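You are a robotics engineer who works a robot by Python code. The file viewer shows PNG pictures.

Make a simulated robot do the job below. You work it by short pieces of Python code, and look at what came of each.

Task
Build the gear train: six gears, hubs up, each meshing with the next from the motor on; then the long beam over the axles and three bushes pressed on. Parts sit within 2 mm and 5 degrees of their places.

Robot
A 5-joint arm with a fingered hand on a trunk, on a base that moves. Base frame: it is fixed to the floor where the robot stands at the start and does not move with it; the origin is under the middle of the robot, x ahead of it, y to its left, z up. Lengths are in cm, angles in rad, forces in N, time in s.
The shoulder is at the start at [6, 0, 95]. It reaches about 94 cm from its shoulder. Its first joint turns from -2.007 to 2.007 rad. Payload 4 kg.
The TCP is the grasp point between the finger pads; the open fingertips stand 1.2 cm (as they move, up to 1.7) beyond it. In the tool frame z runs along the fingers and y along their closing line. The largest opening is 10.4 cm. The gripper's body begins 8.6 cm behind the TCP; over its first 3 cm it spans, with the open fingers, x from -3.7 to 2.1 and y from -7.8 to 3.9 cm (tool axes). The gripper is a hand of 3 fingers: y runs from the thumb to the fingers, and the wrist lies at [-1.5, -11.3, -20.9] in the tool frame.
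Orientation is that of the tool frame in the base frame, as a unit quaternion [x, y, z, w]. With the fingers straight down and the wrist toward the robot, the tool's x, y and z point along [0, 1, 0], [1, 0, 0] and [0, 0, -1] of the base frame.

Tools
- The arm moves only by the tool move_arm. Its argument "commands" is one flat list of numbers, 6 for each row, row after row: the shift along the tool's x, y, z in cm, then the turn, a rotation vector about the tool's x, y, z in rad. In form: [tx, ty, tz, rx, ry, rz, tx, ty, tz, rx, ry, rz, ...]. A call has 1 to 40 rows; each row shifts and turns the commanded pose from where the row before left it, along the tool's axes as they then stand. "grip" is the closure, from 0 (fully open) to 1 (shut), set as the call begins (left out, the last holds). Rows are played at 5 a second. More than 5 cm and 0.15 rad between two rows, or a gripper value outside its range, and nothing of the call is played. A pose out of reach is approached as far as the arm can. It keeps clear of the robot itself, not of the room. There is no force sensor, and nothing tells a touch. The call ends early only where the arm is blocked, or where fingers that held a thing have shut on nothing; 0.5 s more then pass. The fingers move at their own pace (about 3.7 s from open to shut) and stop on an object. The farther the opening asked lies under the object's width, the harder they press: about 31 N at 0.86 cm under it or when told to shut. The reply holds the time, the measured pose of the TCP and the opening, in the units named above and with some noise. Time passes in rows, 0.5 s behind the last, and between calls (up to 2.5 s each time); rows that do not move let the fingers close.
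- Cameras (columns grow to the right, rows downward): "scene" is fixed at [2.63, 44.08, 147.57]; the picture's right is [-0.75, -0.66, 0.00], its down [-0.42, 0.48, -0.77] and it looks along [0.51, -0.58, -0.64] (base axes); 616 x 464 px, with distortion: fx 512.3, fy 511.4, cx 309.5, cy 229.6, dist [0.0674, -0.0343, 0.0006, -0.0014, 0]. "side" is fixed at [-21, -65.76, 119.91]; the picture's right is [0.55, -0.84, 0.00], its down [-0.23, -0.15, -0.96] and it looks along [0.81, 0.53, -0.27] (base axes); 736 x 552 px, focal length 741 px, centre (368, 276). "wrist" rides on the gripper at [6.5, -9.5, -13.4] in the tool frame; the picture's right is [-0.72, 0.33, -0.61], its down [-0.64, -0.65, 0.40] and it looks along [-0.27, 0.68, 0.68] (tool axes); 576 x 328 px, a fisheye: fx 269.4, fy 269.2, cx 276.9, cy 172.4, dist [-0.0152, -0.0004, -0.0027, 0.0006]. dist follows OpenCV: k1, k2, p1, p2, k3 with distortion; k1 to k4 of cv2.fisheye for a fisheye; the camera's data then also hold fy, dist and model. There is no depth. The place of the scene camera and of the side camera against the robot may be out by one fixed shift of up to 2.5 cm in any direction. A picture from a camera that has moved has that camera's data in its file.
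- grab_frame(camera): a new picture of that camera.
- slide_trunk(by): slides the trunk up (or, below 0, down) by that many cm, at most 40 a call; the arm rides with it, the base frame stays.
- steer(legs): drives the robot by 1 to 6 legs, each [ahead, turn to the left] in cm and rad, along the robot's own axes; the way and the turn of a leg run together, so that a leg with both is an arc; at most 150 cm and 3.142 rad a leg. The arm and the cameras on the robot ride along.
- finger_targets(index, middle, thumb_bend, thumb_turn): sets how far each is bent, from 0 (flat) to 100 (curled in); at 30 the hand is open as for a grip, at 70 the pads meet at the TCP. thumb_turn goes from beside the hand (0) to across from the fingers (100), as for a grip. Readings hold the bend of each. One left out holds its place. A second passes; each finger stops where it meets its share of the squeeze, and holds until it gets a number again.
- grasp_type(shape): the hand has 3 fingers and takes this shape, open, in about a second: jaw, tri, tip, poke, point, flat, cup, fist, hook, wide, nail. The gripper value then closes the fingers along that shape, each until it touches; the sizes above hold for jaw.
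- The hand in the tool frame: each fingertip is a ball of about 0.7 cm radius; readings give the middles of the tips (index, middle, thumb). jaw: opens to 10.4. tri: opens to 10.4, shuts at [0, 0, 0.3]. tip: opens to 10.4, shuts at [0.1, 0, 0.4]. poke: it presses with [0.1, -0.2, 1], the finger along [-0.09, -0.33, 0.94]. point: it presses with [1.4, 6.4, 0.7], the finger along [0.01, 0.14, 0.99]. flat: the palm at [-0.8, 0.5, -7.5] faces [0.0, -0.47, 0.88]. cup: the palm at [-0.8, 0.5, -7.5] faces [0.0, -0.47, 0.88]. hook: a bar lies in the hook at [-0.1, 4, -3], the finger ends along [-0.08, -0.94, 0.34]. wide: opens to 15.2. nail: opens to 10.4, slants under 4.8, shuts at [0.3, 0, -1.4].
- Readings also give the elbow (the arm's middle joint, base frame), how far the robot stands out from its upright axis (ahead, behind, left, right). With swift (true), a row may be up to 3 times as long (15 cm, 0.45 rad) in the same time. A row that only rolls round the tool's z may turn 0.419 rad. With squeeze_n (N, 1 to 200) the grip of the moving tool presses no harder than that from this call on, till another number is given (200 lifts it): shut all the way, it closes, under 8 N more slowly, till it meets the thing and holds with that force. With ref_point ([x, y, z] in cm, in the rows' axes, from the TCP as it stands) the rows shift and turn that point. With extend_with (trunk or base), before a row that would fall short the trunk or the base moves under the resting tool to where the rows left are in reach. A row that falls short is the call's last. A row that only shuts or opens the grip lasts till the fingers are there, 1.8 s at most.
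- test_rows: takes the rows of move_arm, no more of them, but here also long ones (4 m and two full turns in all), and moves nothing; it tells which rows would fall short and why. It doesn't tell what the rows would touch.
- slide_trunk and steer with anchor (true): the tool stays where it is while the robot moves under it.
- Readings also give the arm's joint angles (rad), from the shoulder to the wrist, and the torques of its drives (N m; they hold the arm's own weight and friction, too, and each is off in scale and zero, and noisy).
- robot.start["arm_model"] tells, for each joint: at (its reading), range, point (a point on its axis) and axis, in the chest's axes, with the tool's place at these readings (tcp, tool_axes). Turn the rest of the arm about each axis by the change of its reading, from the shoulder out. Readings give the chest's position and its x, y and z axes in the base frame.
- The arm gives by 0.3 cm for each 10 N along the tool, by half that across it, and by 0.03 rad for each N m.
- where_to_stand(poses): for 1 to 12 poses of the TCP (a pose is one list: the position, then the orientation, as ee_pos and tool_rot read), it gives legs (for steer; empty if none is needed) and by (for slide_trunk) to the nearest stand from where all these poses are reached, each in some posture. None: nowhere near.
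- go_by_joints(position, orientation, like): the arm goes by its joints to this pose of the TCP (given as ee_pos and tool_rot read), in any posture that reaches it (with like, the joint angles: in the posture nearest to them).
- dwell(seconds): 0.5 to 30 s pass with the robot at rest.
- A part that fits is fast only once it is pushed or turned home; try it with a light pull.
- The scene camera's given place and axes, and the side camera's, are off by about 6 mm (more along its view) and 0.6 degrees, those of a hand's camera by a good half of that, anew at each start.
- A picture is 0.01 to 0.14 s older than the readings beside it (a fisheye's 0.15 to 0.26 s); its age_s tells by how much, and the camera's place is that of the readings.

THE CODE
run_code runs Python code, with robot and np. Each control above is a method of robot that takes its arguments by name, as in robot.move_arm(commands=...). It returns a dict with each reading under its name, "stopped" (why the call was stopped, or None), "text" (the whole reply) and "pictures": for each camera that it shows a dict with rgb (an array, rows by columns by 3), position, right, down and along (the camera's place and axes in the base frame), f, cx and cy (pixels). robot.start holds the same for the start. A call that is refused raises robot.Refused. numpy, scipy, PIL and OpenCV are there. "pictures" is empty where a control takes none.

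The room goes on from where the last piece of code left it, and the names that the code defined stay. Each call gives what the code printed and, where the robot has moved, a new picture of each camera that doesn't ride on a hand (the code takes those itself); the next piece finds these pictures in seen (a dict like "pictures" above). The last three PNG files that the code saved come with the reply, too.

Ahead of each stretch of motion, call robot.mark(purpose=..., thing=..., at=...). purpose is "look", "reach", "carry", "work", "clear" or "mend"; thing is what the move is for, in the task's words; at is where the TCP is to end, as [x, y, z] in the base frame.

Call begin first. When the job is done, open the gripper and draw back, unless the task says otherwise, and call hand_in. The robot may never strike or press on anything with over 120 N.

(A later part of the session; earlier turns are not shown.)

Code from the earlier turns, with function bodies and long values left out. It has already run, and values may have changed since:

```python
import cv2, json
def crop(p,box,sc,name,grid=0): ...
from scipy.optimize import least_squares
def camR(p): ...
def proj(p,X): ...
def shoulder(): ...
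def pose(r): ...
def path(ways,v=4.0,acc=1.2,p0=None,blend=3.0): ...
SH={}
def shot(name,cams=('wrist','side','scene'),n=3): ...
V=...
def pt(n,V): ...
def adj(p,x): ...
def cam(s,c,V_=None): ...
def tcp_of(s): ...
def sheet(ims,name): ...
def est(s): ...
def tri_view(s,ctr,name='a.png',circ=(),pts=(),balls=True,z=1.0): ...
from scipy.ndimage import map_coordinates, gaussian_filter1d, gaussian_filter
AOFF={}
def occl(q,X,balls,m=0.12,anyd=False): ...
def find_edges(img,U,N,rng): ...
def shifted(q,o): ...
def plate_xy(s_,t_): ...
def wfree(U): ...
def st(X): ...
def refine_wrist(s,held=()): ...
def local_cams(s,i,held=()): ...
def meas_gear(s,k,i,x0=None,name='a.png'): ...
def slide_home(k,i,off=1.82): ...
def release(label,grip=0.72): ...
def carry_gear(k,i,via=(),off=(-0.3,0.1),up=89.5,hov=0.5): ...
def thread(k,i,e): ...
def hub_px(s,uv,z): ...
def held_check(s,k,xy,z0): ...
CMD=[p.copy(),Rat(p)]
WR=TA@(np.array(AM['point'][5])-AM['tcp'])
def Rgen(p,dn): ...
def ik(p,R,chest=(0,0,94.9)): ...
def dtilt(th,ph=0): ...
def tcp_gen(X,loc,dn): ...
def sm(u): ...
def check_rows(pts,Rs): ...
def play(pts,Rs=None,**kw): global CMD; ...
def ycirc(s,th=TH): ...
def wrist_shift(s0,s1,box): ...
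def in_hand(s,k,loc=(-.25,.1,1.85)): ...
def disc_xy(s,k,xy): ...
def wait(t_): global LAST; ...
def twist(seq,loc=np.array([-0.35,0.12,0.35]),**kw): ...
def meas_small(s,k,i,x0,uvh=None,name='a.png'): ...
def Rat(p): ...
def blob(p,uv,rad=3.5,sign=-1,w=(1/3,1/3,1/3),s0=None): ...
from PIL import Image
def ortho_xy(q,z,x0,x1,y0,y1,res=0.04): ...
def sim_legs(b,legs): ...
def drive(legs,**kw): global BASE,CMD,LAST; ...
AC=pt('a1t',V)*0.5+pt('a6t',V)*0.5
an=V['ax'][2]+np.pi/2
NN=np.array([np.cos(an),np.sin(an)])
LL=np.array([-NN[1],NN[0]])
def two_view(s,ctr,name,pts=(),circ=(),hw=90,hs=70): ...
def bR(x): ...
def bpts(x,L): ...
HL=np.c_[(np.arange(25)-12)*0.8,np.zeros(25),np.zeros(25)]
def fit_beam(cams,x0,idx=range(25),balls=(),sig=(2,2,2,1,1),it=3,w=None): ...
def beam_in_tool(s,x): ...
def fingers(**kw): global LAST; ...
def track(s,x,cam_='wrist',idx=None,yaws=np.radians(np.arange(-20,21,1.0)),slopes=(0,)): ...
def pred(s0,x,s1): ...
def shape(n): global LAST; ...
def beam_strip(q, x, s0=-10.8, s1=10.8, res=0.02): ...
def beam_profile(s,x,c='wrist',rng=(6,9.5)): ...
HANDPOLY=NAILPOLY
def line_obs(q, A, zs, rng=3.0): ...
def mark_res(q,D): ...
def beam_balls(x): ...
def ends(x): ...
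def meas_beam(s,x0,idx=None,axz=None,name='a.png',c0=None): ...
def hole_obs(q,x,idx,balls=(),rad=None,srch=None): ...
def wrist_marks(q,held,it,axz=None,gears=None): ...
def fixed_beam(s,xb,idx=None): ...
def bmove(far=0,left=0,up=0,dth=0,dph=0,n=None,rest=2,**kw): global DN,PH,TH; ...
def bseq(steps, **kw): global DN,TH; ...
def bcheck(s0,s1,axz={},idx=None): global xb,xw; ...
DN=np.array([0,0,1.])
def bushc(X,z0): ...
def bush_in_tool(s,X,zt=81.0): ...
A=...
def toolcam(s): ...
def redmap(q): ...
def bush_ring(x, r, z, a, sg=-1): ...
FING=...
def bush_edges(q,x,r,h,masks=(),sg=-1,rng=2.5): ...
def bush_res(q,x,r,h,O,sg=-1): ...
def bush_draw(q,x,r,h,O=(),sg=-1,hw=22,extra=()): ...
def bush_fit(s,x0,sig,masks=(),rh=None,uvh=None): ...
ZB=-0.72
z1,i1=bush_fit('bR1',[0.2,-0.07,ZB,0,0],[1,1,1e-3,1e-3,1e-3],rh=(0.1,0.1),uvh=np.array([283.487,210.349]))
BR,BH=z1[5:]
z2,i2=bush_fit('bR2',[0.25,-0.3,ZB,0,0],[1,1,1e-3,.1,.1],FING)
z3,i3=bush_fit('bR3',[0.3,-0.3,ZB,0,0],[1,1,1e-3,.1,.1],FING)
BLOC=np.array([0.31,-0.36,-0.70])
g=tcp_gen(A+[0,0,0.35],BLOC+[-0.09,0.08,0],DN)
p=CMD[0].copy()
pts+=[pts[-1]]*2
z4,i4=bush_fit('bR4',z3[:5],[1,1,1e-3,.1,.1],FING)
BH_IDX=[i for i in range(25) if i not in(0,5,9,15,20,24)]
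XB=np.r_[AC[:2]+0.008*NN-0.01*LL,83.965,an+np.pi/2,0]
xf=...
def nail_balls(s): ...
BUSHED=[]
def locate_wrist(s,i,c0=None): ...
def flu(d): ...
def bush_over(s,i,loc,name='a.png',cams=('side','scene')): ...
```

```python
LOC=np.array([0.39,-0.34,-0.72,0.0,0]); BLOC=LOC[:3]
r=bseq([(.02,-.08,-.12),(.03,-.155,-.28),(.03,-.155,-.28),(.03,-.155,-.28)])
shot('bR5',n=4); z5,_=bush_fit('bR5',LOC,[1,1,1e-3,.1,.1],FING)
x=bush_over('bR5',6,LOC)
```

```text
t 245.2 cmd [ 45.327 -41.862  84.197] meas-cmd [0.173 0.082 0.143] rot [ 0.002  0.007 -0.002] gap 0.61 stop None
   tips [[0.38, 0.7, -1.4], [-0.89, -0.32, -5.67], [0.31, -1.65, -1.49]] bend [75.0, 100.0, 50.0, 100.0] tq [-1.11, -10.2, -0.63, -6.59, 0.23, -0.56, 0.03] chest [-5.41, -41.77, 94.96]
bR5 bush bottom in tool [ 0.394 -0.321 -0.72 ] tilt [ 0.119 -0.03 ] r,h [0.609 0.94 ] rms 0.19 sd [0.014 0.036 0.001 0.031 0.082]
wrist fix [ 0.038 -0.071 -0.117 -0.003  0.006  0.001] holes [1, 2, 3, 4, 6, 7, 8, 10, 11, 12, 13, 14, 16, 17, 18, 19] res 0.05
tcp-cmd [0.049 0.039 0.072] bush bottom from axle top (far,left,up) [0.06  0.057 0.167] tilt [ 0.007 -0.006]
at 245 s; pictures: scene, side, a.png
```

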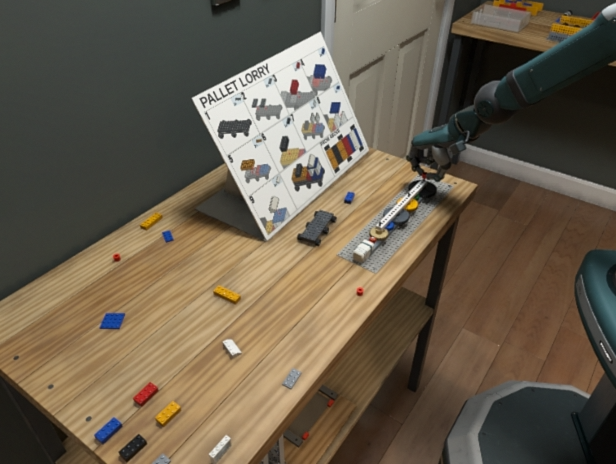

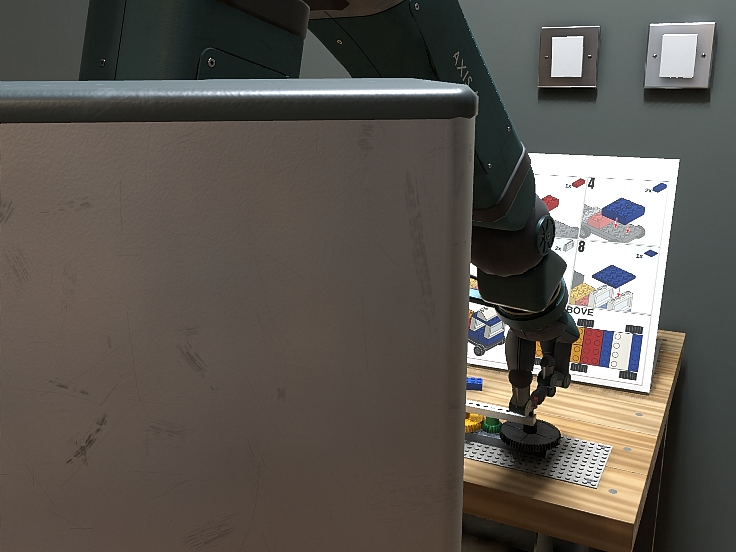

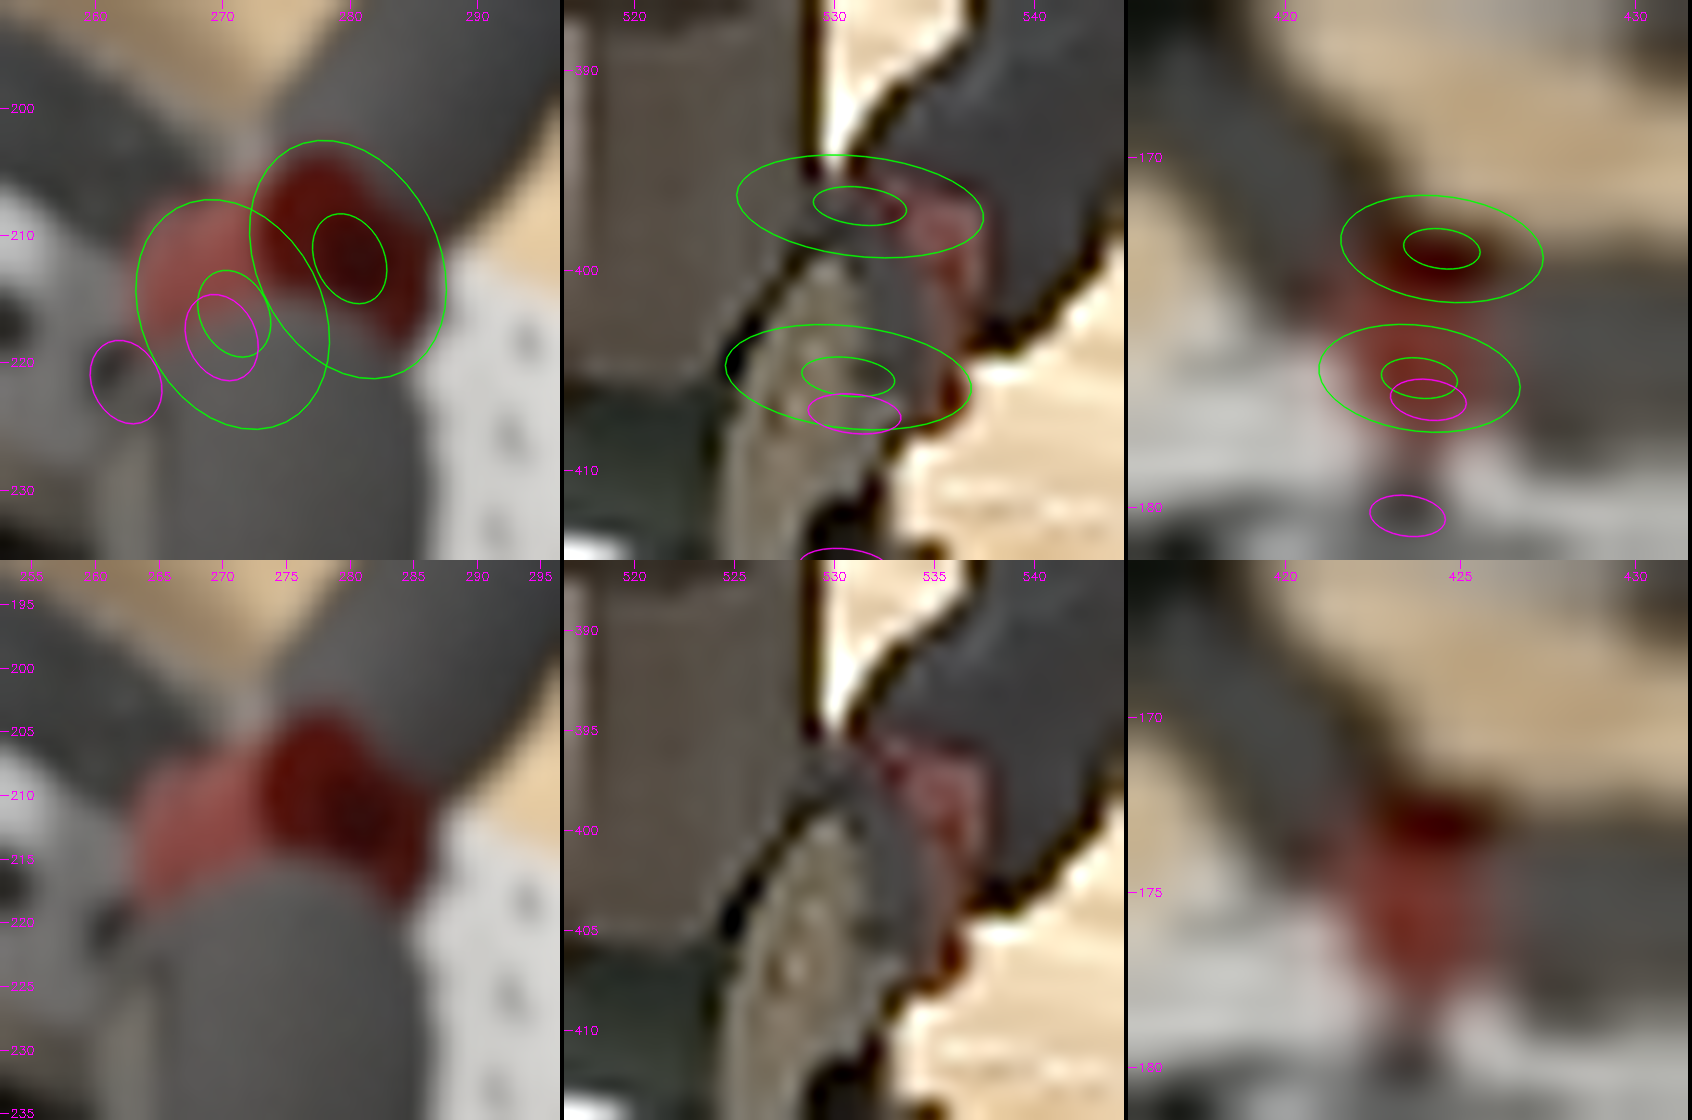

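```python
def force(r,r0):
    # rough outer force on the hand (outward, up) from the change of shoulder, elbow and wrist torques
    p,R=pose(r); P=p+R@np.array([0.3,-0.3,-1.4]); S_=np.r_[shoulder(),r['chest position'][2]]; e=(P-S_)*[1,1,0]; e/=np.linalg.norm(e)
    J=[S_,np.array(r['elbow']),p+R@WR]; M=np.array([[(j[2]-P[2])/100,(P-j)@e/100] for j in J]); d=(np.array(r0)-np.array(r['joint torques']))[[1,3,5]]; w=1/np.array([.35,.22,.06])
    F=np.linalg.lstsq(M*w[:,None],d*w,rcond=None)[0]; print('   force out, up',F.round(1),'left',round((r['joint torques'][0]-r0[0])/((P-S_)@e/100),1)); return F
TQ0=np.mean([SH[s_]['r']['joint torques'] for s_ in('bR4','bR5')],0)
r=bseq([(-.04,-.035,-.04),(-.05,-.04,-.13),(-.05,-.04,-.25),(-.05,-.04,-.37),(-.05,-.04,-.5),(-.05,-.04,-.5),(-.05,-.04,-.5)]); force(r,TQ0)
shot('bR6',n=4); z6,_=bush_fit('bR6',LOC,[1,1,1e-3,.1,.1],FING)
x=bush_over('bR6',6,LOC)
```

```text
t 246.7 cmd [ 45.281 -41.908  83.697] meas-cmd [0.009 0.018 0.113] rot [ 0.     0.008 -0.001] gap 0.69 stop None
   tips [[0.38, 0.7, -1.4], [-0.89, -0.32, -5.67], [0.25, -1.53, -1.51]] bend [75.0, 100.0, 50.0, 100.0] tq [-0.7, -10.33, -0.51, -6.34, 0.17, -0.4, -0.01] chest [-5.41, -41.77, 94.96]
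   force out, up [-1.2  0.7] left 0.6
bR6 bush bottom in tool [ 0.374 -0.219 -0.72 ] tilt [ 0.03  -0.073] r,h [0.609 0.94 ] rms 0.24 sd [0.017 0.038 0.001 0.04  0.083]
wrist fix [ 0.029 -0.054  0.    -0.002  0.004  0.001] holes [1, 2, 3, 4, 6, 7, 8, 10, 11, 12, 13, 14, 16, 17, 18, 19] res 0.04
tcp-cmd [0.015 0.018 0.087] bush bottom from axle top (far,left,up) [-0.023 -0.002 -0.319] tilt [ 0.009 -0.004]
at 247 s; pictures: scene, side, a.png
```

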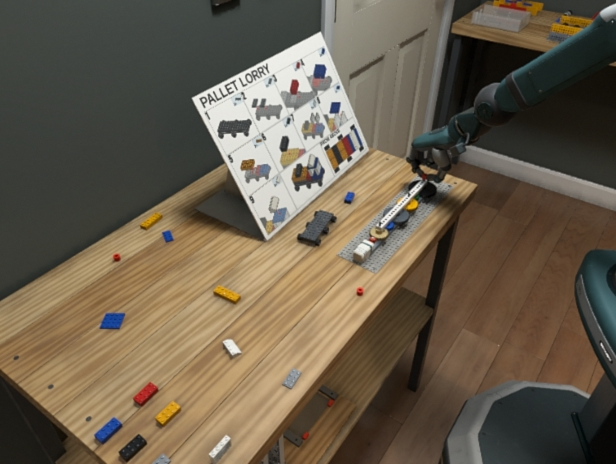

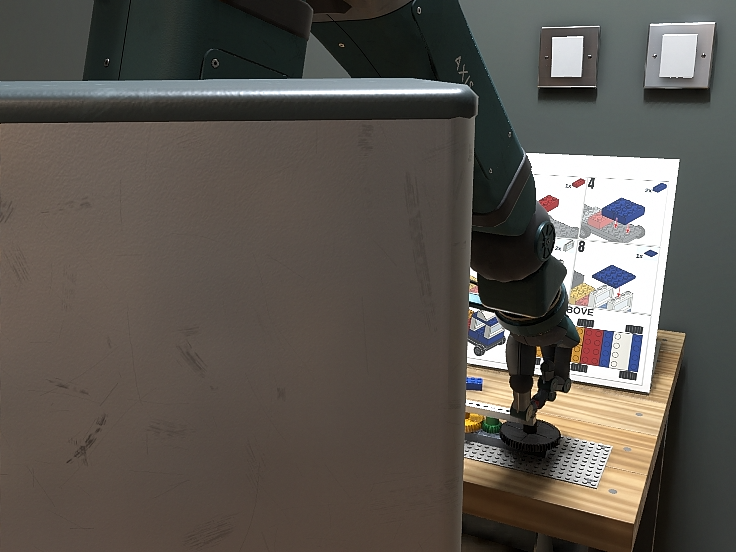

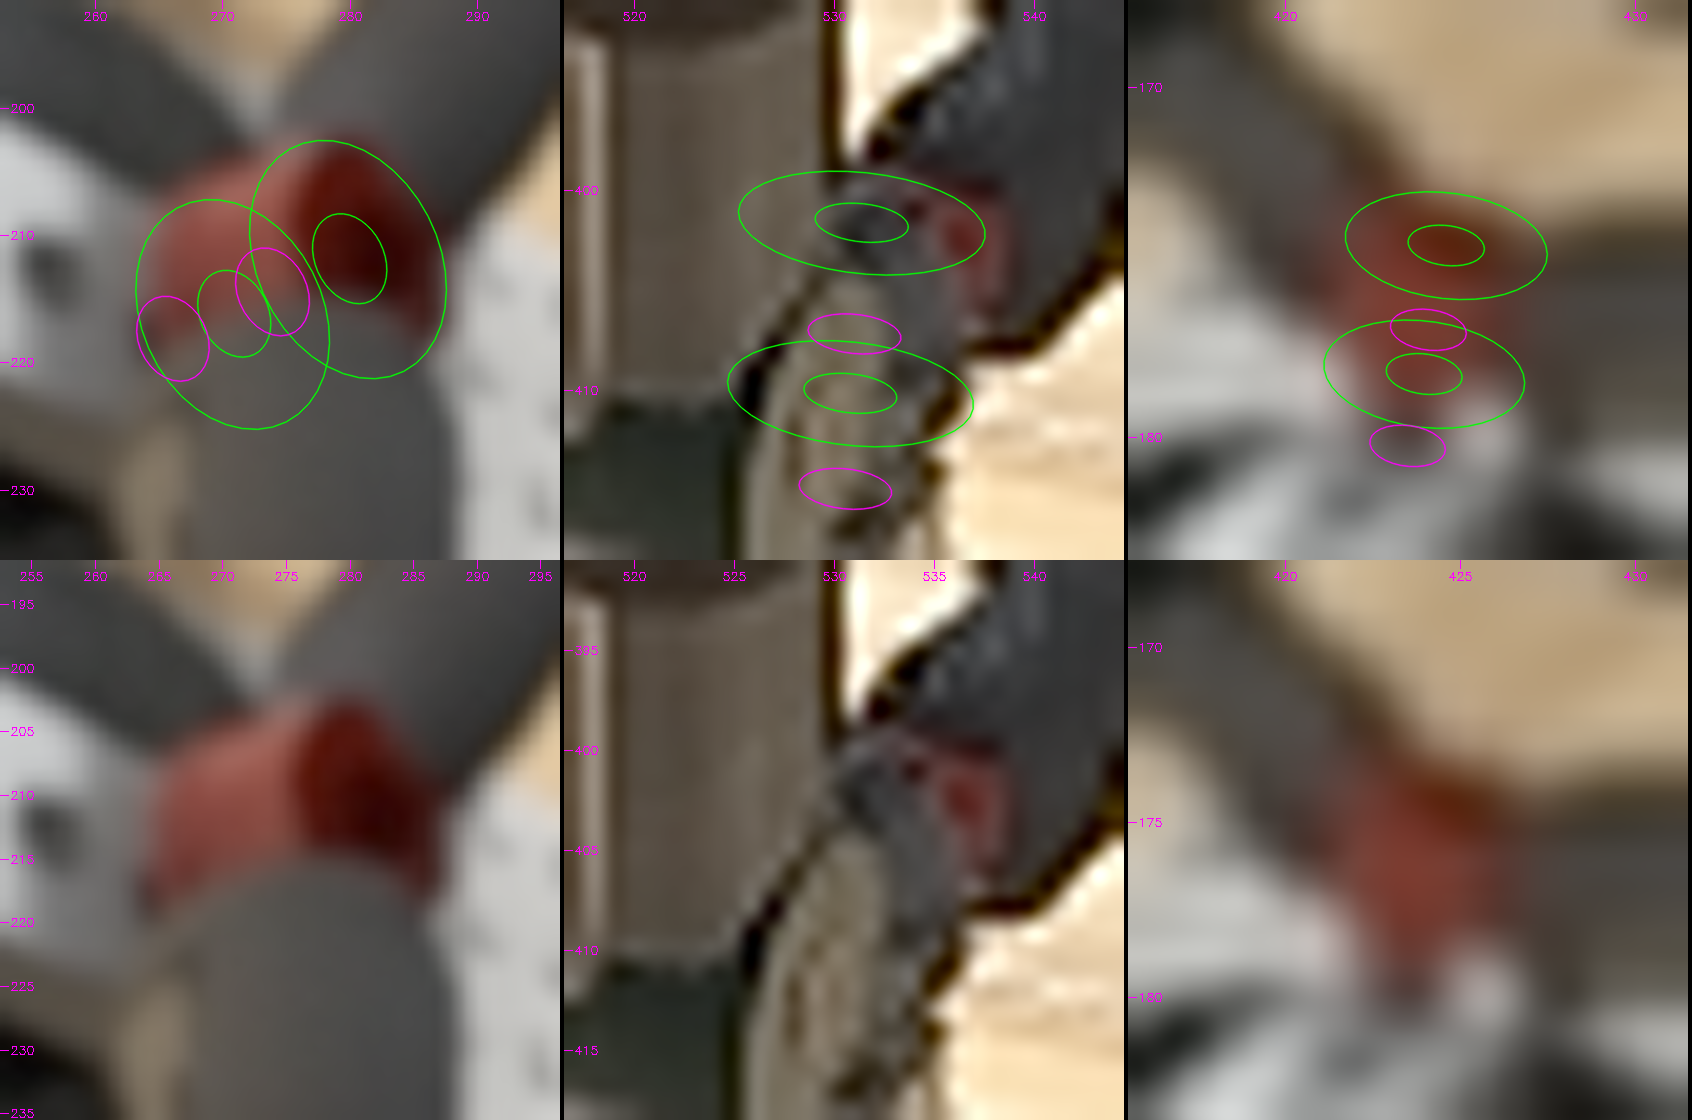

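```python
shot('bR6',n=12)
def sharp(im,sg=1.3,it=25):
    L=(np.clip(im,1,255)/255)**2.2; E=L.copy(); B=lambda a:cv2.GaussianBlur(a,(0,0),sg)
    for i in range(it): E=E*B(L/np.maximum(B(E),1e-5))
    return 255*np.clip(E,0,1)**(1/2.2)
def zoom(s,b=(256,196,296,228),sc=21,c='wrist',sg=1.2): return crop(255*(sharp(SH[s][c]['rgb'],sg)/255)**0.6,b,sc,None,5)
sheet([np.vstack([zoom('bR1'),zoom('bR3')]),np.vstack([zoom('bR5'),zoom('bR6')])],'a.png')
```

```text
at 247 s; pictures: a.png
```

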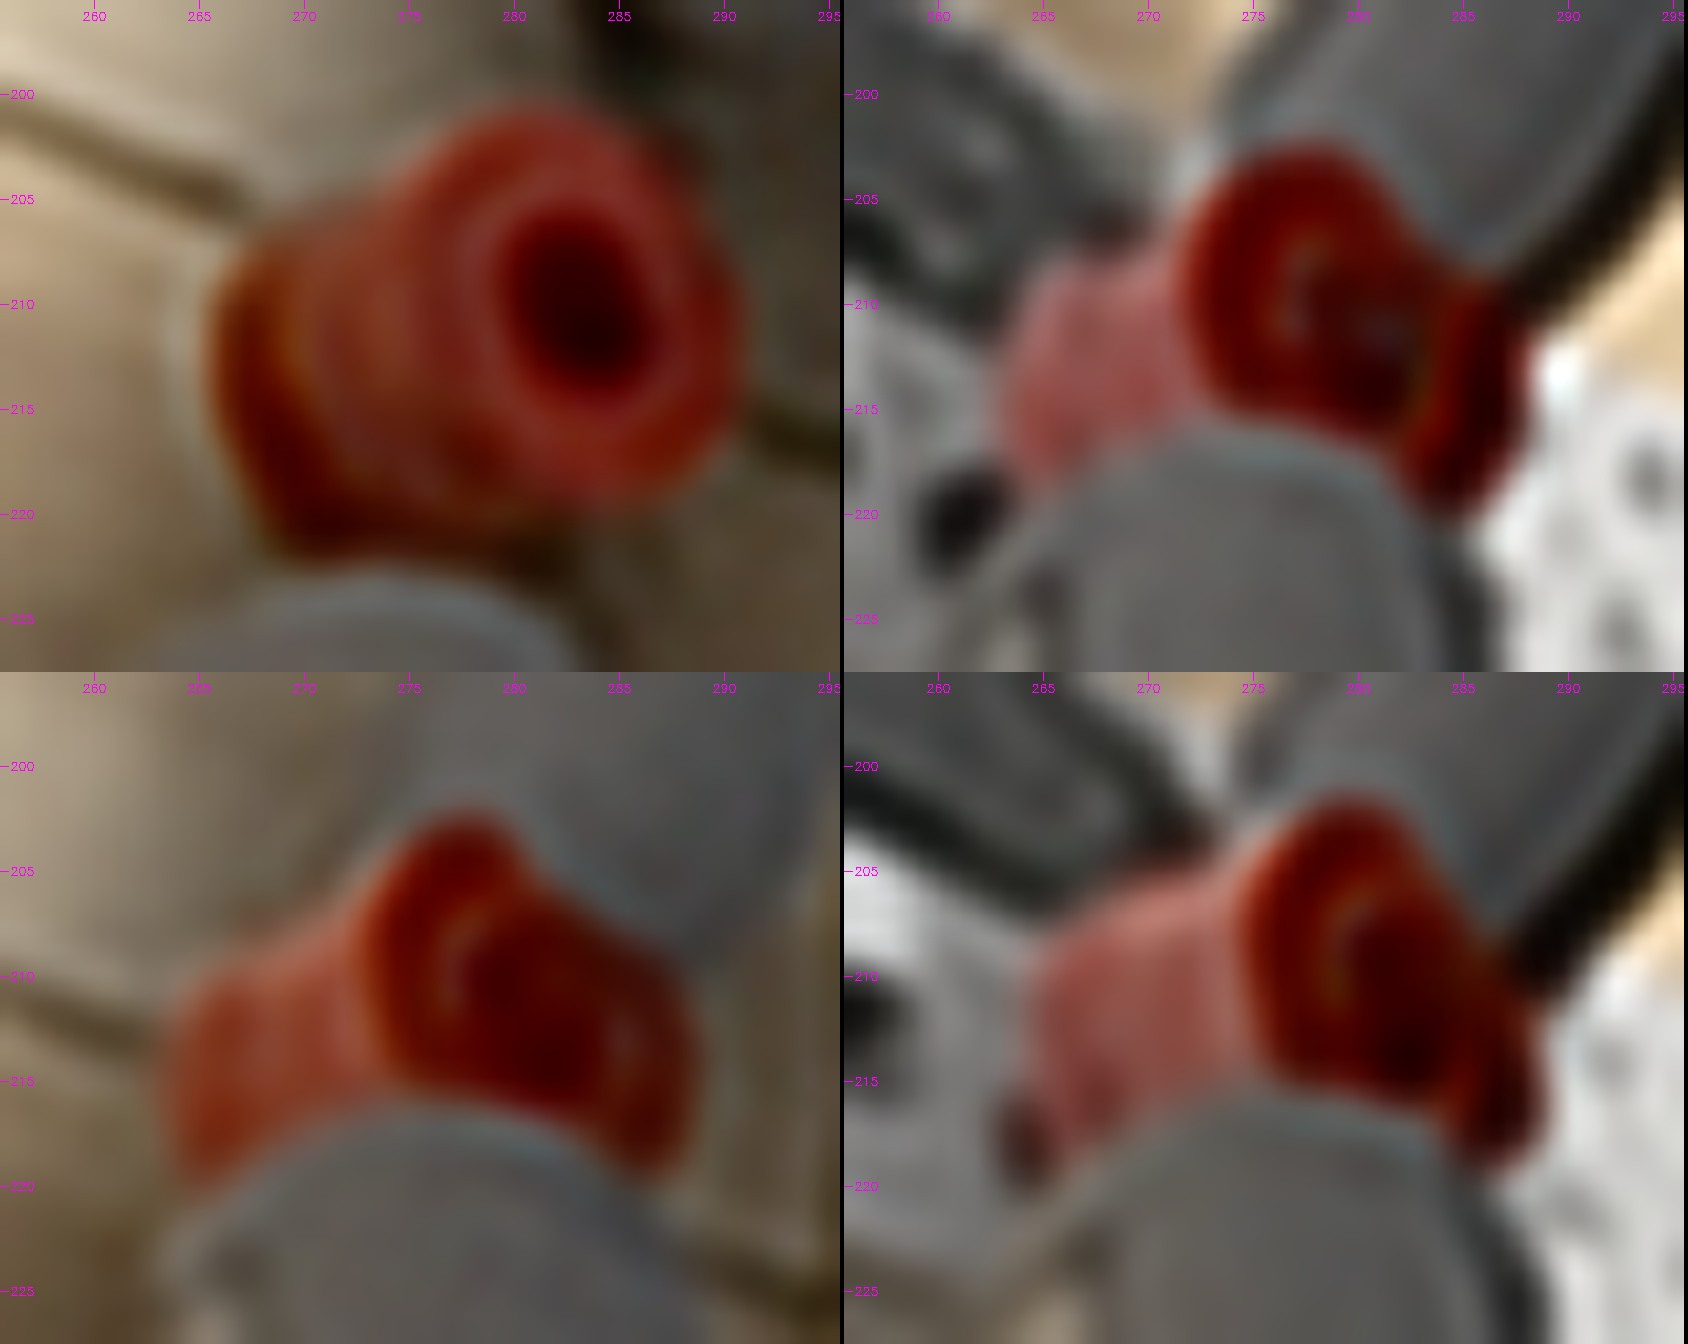

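```python
FING=[np.array([[280.5,199],[281,203],[283,206],[288,208.5],[290,211],[300,200],[290,180]],np.float32),np.array([[262,220.5],[268,217.5],[273,215],[279,214.5],[283,217],[285,221],[290,221],[290,240],[262,240]],np.float32)]
def bush_edges(q,x,r,h,masks=(),sg=-1,rng=2.5):
    if 'sh' not in q: q['sh']=sharp(q['rgb'],1.2)
    a=np.linspace(0,2*np.pi,60,endpoint=False); out=[]; ax=proj(q,bush_ring(x,0,h,a[:1],sg))[0]-proj(q,x[:3])[0]; ax/=np.linalg.norm(ax)
    for zf in (0,1,.15,.3):
        U=proj(q,bush_ring(x,r,zf*h,a,sg)); T=np.roll(U,-1,0)-np.roll(U,1,0); N=np.c_[T[:,1],-T[:,0]]; N/=np.linalg.norm(N,axis=1)[:,None]; N*=np.sign(((U-U.mean(0))*N).sum(1))[:,None]
        J=np.arange(60) if zf==1 else np.where(N@ax<0.05)[0] if zf==0 else np.argsort(np.abs(N@ax))[:4]
        J=[j for j in J if not any(cv2.pointPolygonTest(m,(float(U[j,0]),float(U[j,1])),True)>-0.8 for m in masks)]
        if not J: continue
        t,g=find_edges(q['sh'],U[J],N[J],rng)
        out+=[(zf,a[j],U[j]+N[j]*tt,N[j]) for j,tt,gg in zip(J,t,g) if gg>5]
    return out
TM=[np.array([[262,224],[270,221.5],[283,221],[288,226],[288,240],[262,240]],np.float32),np.array([[272,206],[277,206],[278,214],[281,220],[276,220],[272,214]],np.float32)]
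z1,i1=bush_fit('bR1',[0.2,-0.07,ZB,0,0],[1,1,1e-3,1e-3,1e-3],TM,rh=(0.1,0.1)); BR,BH=z1[5:]
z1,i1=bush_fit('bR1',z1[:5],[1,1,1e-3,.3,.3],TM)
z3,i3=bush_fit('bR3',[0.3,-0.35,ZB,0,0],[1,1,1e-3,.3,.3],FING)
z4,i4=bush_fit('bR4',[0.38,-0.33,ZB,0.05,0],[1,1,1e-3,.3,.3],FING)
z5,i5=bush_fit('bR5',[0.38,-0.33,ZB,0.05,0],[1,1,1e-3,.3,.3],FING)
z6,i6=bush_fit('bR6',[0.4,-0.25,ZB,-0.1,0],[1,1,1e-3,.3,.3],FING)
sheet([np.vstack([i1,i3]),np.vstack([i5,i6])],'b.png')
x=bush_over('bR5',6,z5[:5],'c.png'); x=bush_over('bR6',6,z6[:5])
```

```text
bR1 bush bottom in tool [ 0.294 -0.152 -0.72 ] tilt [0. 0.] r,h [0.625 1.047] rms 0.28 sd [0.007 0.011 0.001 0.001 0.001]
bR1 bush bottom in tool [ 0.282 -0.15  -0.72 ] tilt [ 0.025 -0.009] r,h [0.625 1.047] rms 0.28 sd [0.012 0.017 0.001 0.018 0.022]
bR3 bush bottom in tool [ 0.321 -0.455 -0.72 ] tilt [0.046 0.134] r,h [0.625 1.047] rms 0.23 sd [0.01  0.018 0.001 0.012 0.021]
bR4 bush bottom in tool [ 0.351 -0.423 -0.72 ] tilt [0.055 0.071] r,h [0.625 1.047] rms 0.34 sd [0.012 0.023 0.001 0.014 0.025]
bR5 bush bottom in tool [ 0.356 -0.426 -0.72 ] tilt [0.053 0.068] r,h [0.625 1.047] rms 0.36 sd [0.012 0.023 0.001 0.014 0.025]
bR6 bush bottom in tool [ 0.374 -0.304 -0.72 ] tilt [-0.063  0.093] r,h [0.625 1.047] rms 0.24 sd [0.01  0.021 0.001 0.012 0.021]
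wrist fix [ 0.038 -0.071 -0.117 -0.003  0.006  0.001] holes [1, 2, 3, 4, 6, 7, 8, 10, 11, 12, 13, 14, 16, 17, 18, 19] res 0.05
tcp-cmd [0.049 0.039 0.072] bush bottom from axle top (far,left,up) [-0.032  0.042  0.168] tilt [0.081 0.04 ]
wrist fix [ 0.029 -0.053  0.001 -0.002  0.004  0.001] holes [1, 2, 3, 4, 6, 7, 8, 10, 11, 12, 13, 14, 16, 17, 18, 19] res 0.03
tcp-cmd [0.015 0.018 0.087] bush bottom from axle top (far,left,up) [ 0.009 -0.026 -0.319] tilt [ 0.094 -0.076]
at 247 s; pictures: b.png, c.png, a.png
```

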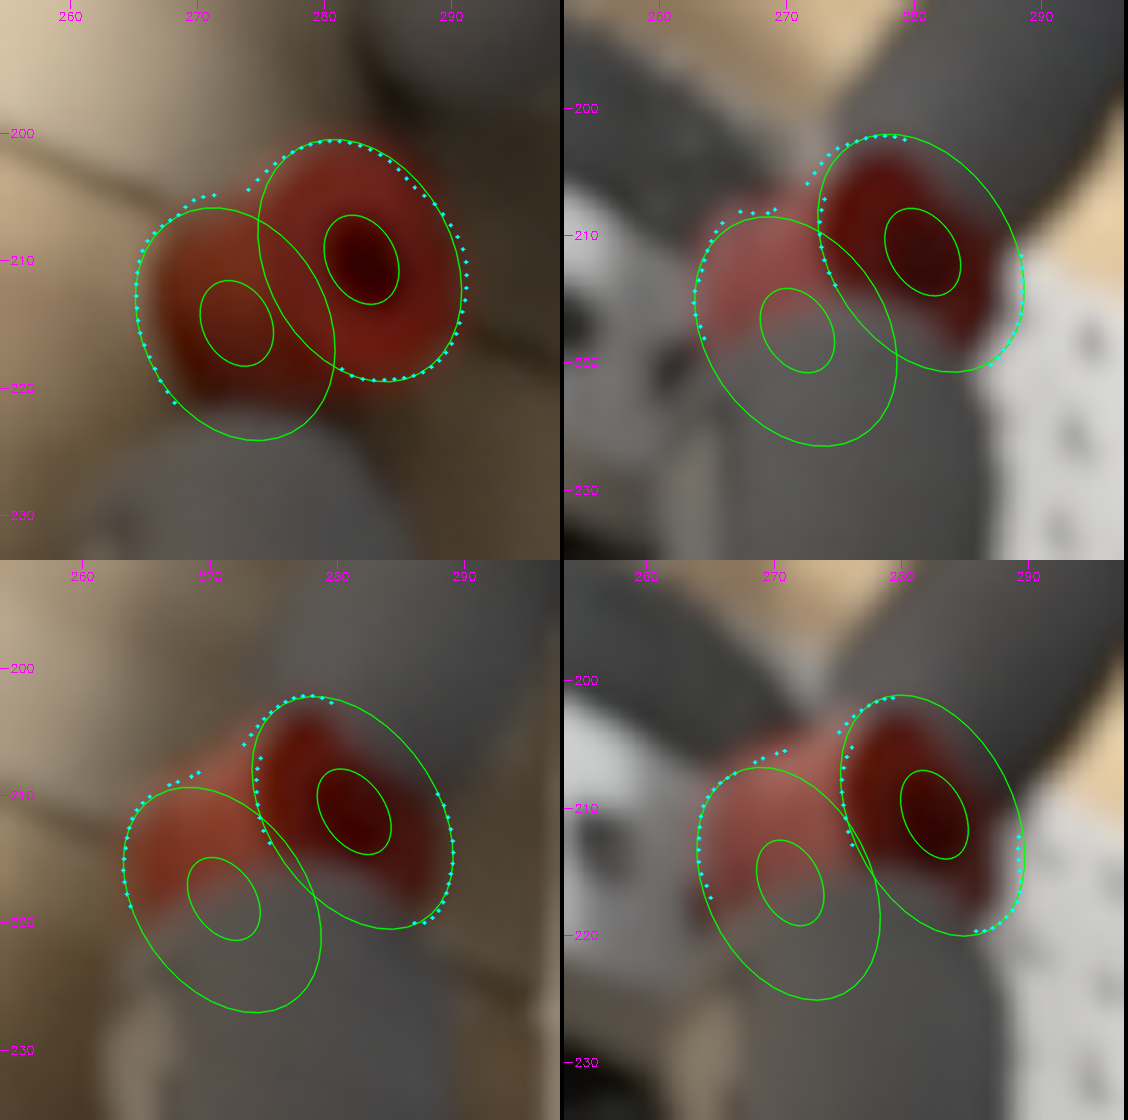

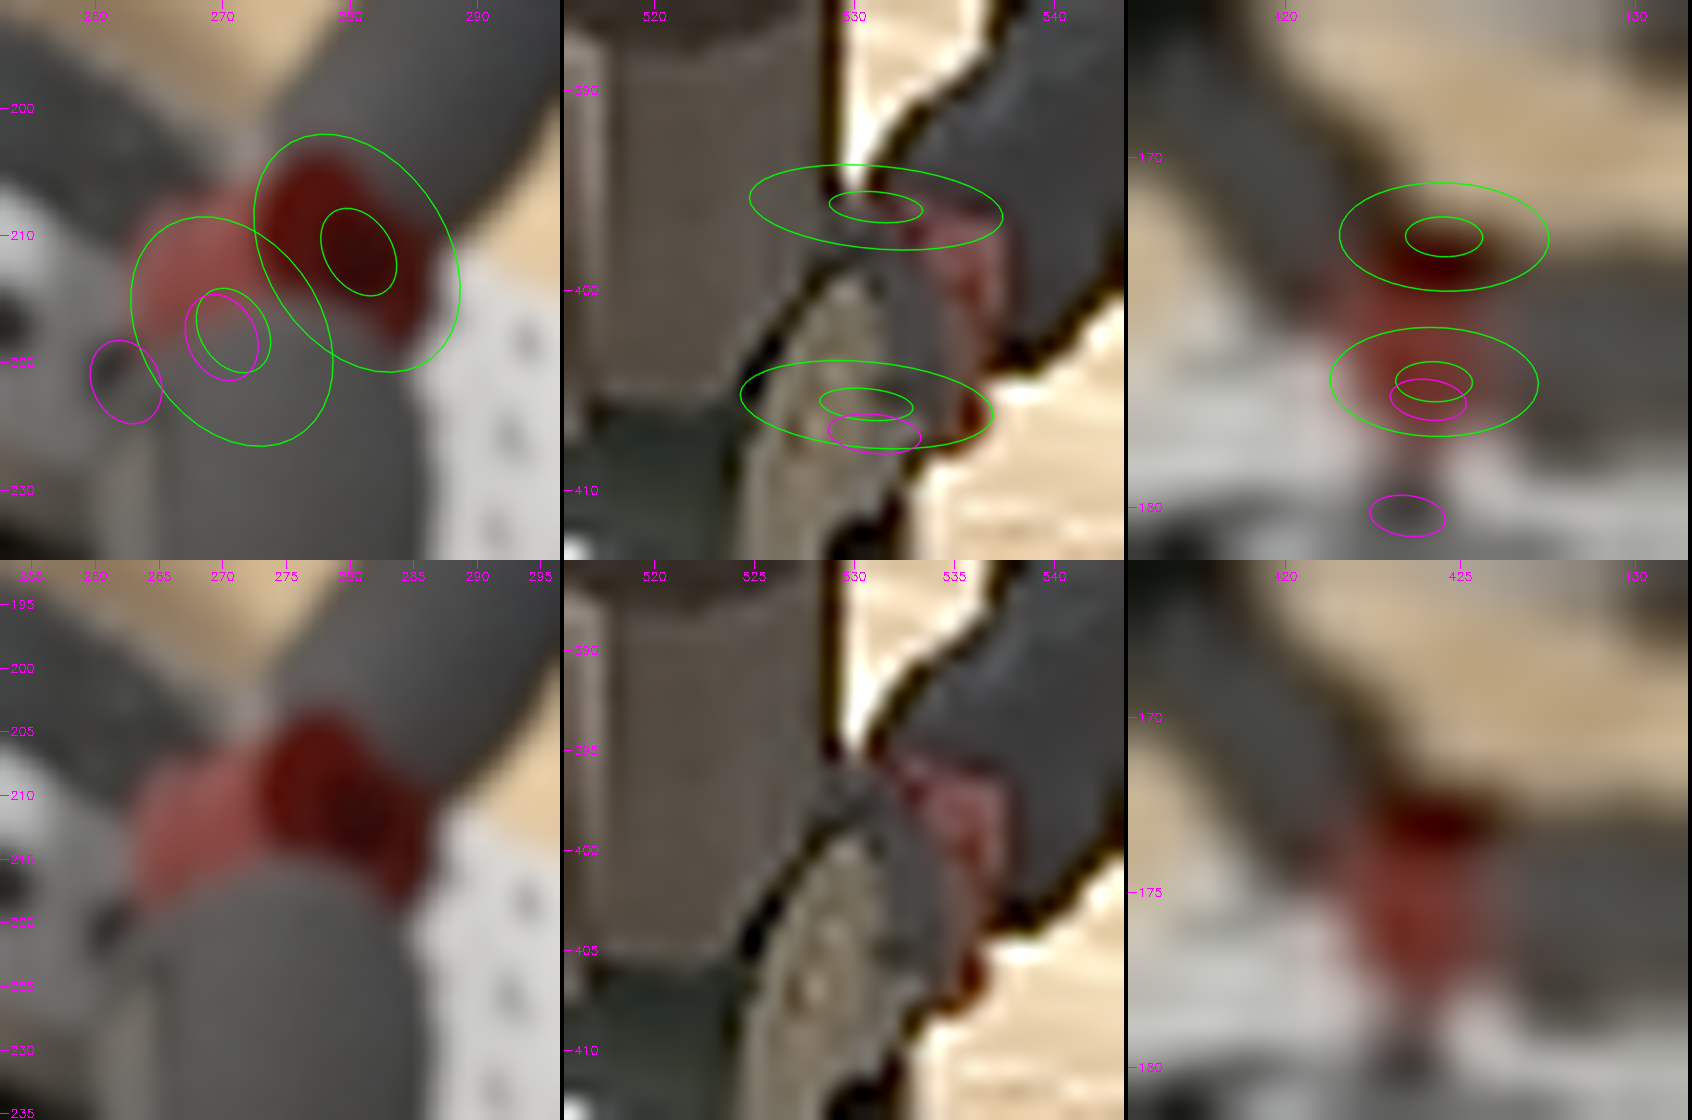

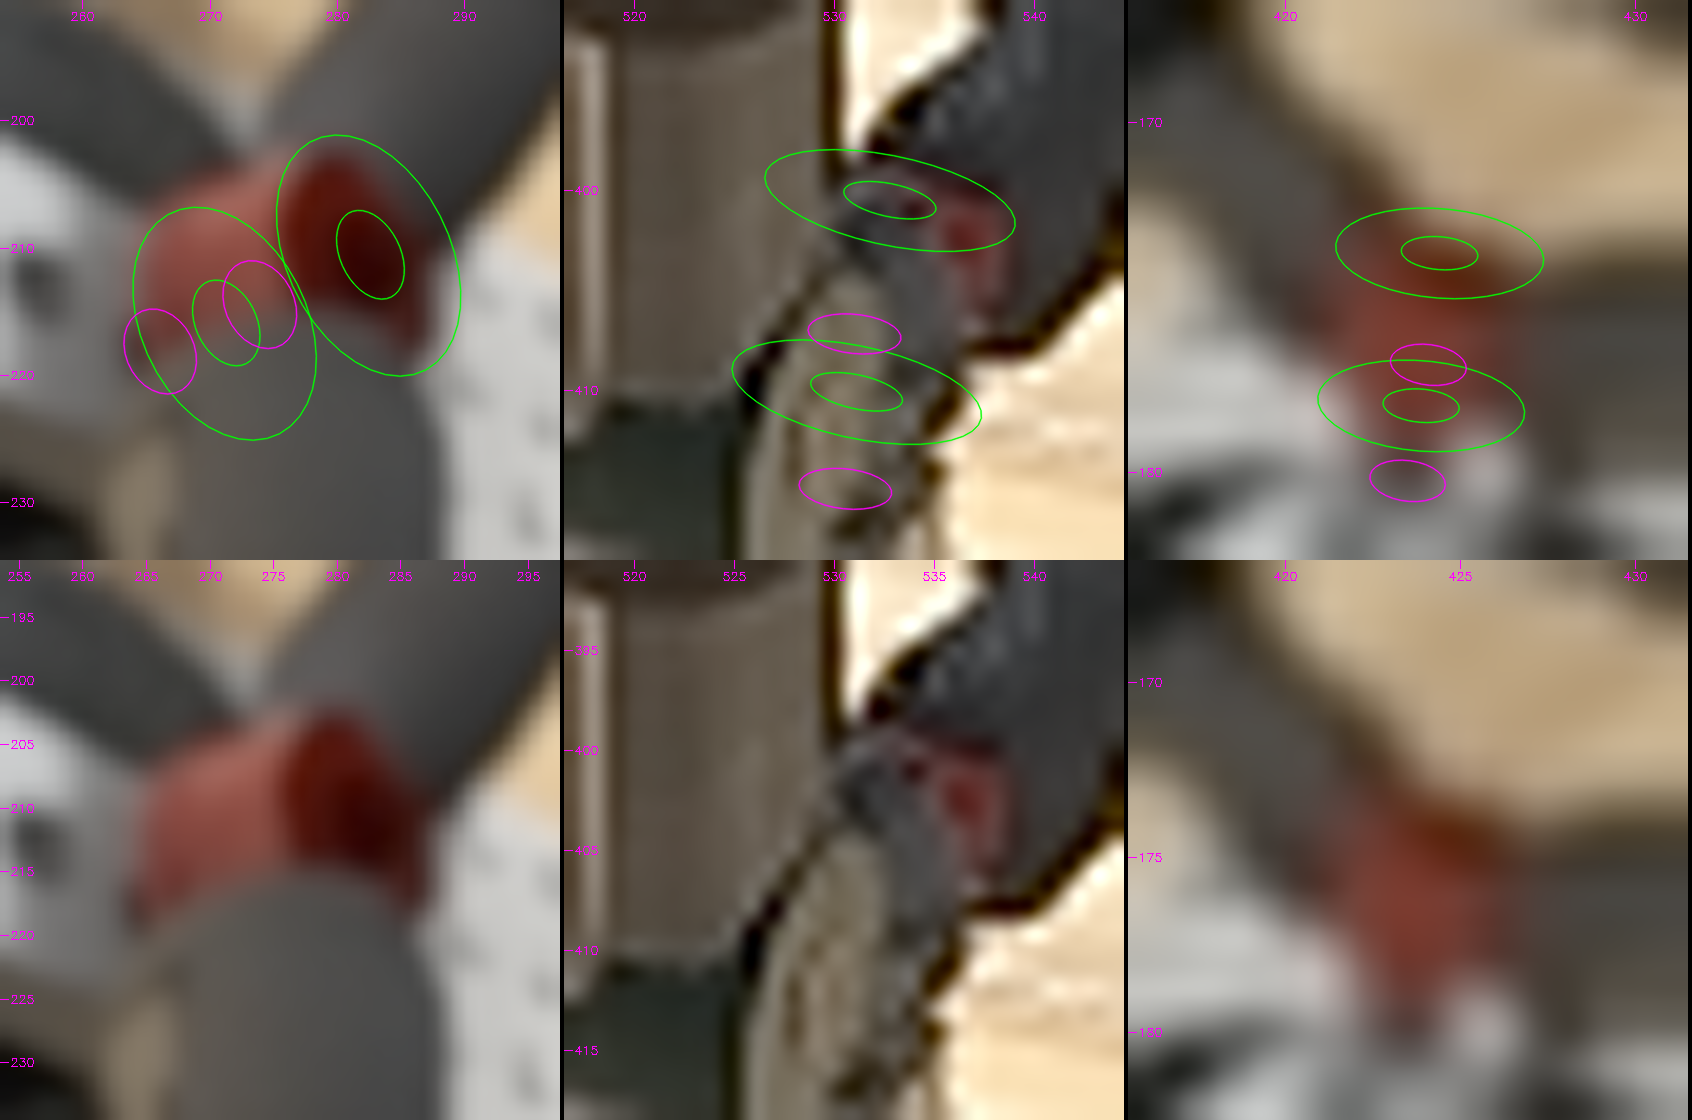

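```python
robot.mark(purpose='work',thing='bush',at=[CMD[0][0],CMD[0][1],82.9])
r=bseq([(-.02,.04,-.05),(-.03,.055,-.18),(-.03,.055,-.33),(-.03,.055,-.48),(-.03,.055,-.62),(-.03,.055,-.62),(-.03,.055,-.62)]); force(r,TQ0)
shot('bR7',n=6); z7,_=bush_fit('bR7',z6[:5],[1,1,1e-3,.3,.3],FING)
x=bush_over('bR7',6,z7[:5])
sheet([zoom('bR6'),zoom('bR7')],'b.png')
```

```text
t 248.2 cmd [ 45.246 -41.856  83.077] meas-cmd [ 0.074 -0.034  0.383] rot [ 0.002  0.007 -0.002] gap 0.71 stop None
   tips [[0.38, 0.7, -1.4], [-0.89, -0.32, -5.67], [0.25, -1.53, -1.51]] bend [75.0, 100.0, 50.0, 100.0] tq [-1.38, -9.41, -0.57, -5.54, 0.22, -0.24, 0.01] chest [-5.43, -41.77, 94.96]
   force out, up [-0.9 -1.6] left -0.9
bR7 bush bottom in tool [ 0.359 -0.296 -0.72 ] tilt [-0.036  0.064] r,h [0.625 1.047] rms 0.21 sd [0.01  0.021 0.001 0.011 0.021]
wrist fix [ 0.047 -0.092 -0.111 -0.001  0.004  0.   ] holes [2, 3, 4, 6, 7, 8, 10, 11, 12, 13, 14, 16, 17, 18, 19] res 0.04
tcp-cmd [ 0.041 -0.003  0.252] bush bottom from axle top (far,left,up) [ 0.009 -0.008 -0.774] tilt [ 0.068 -0.046]
at 248 s; pictures: scene, side, a.png, b.png
```

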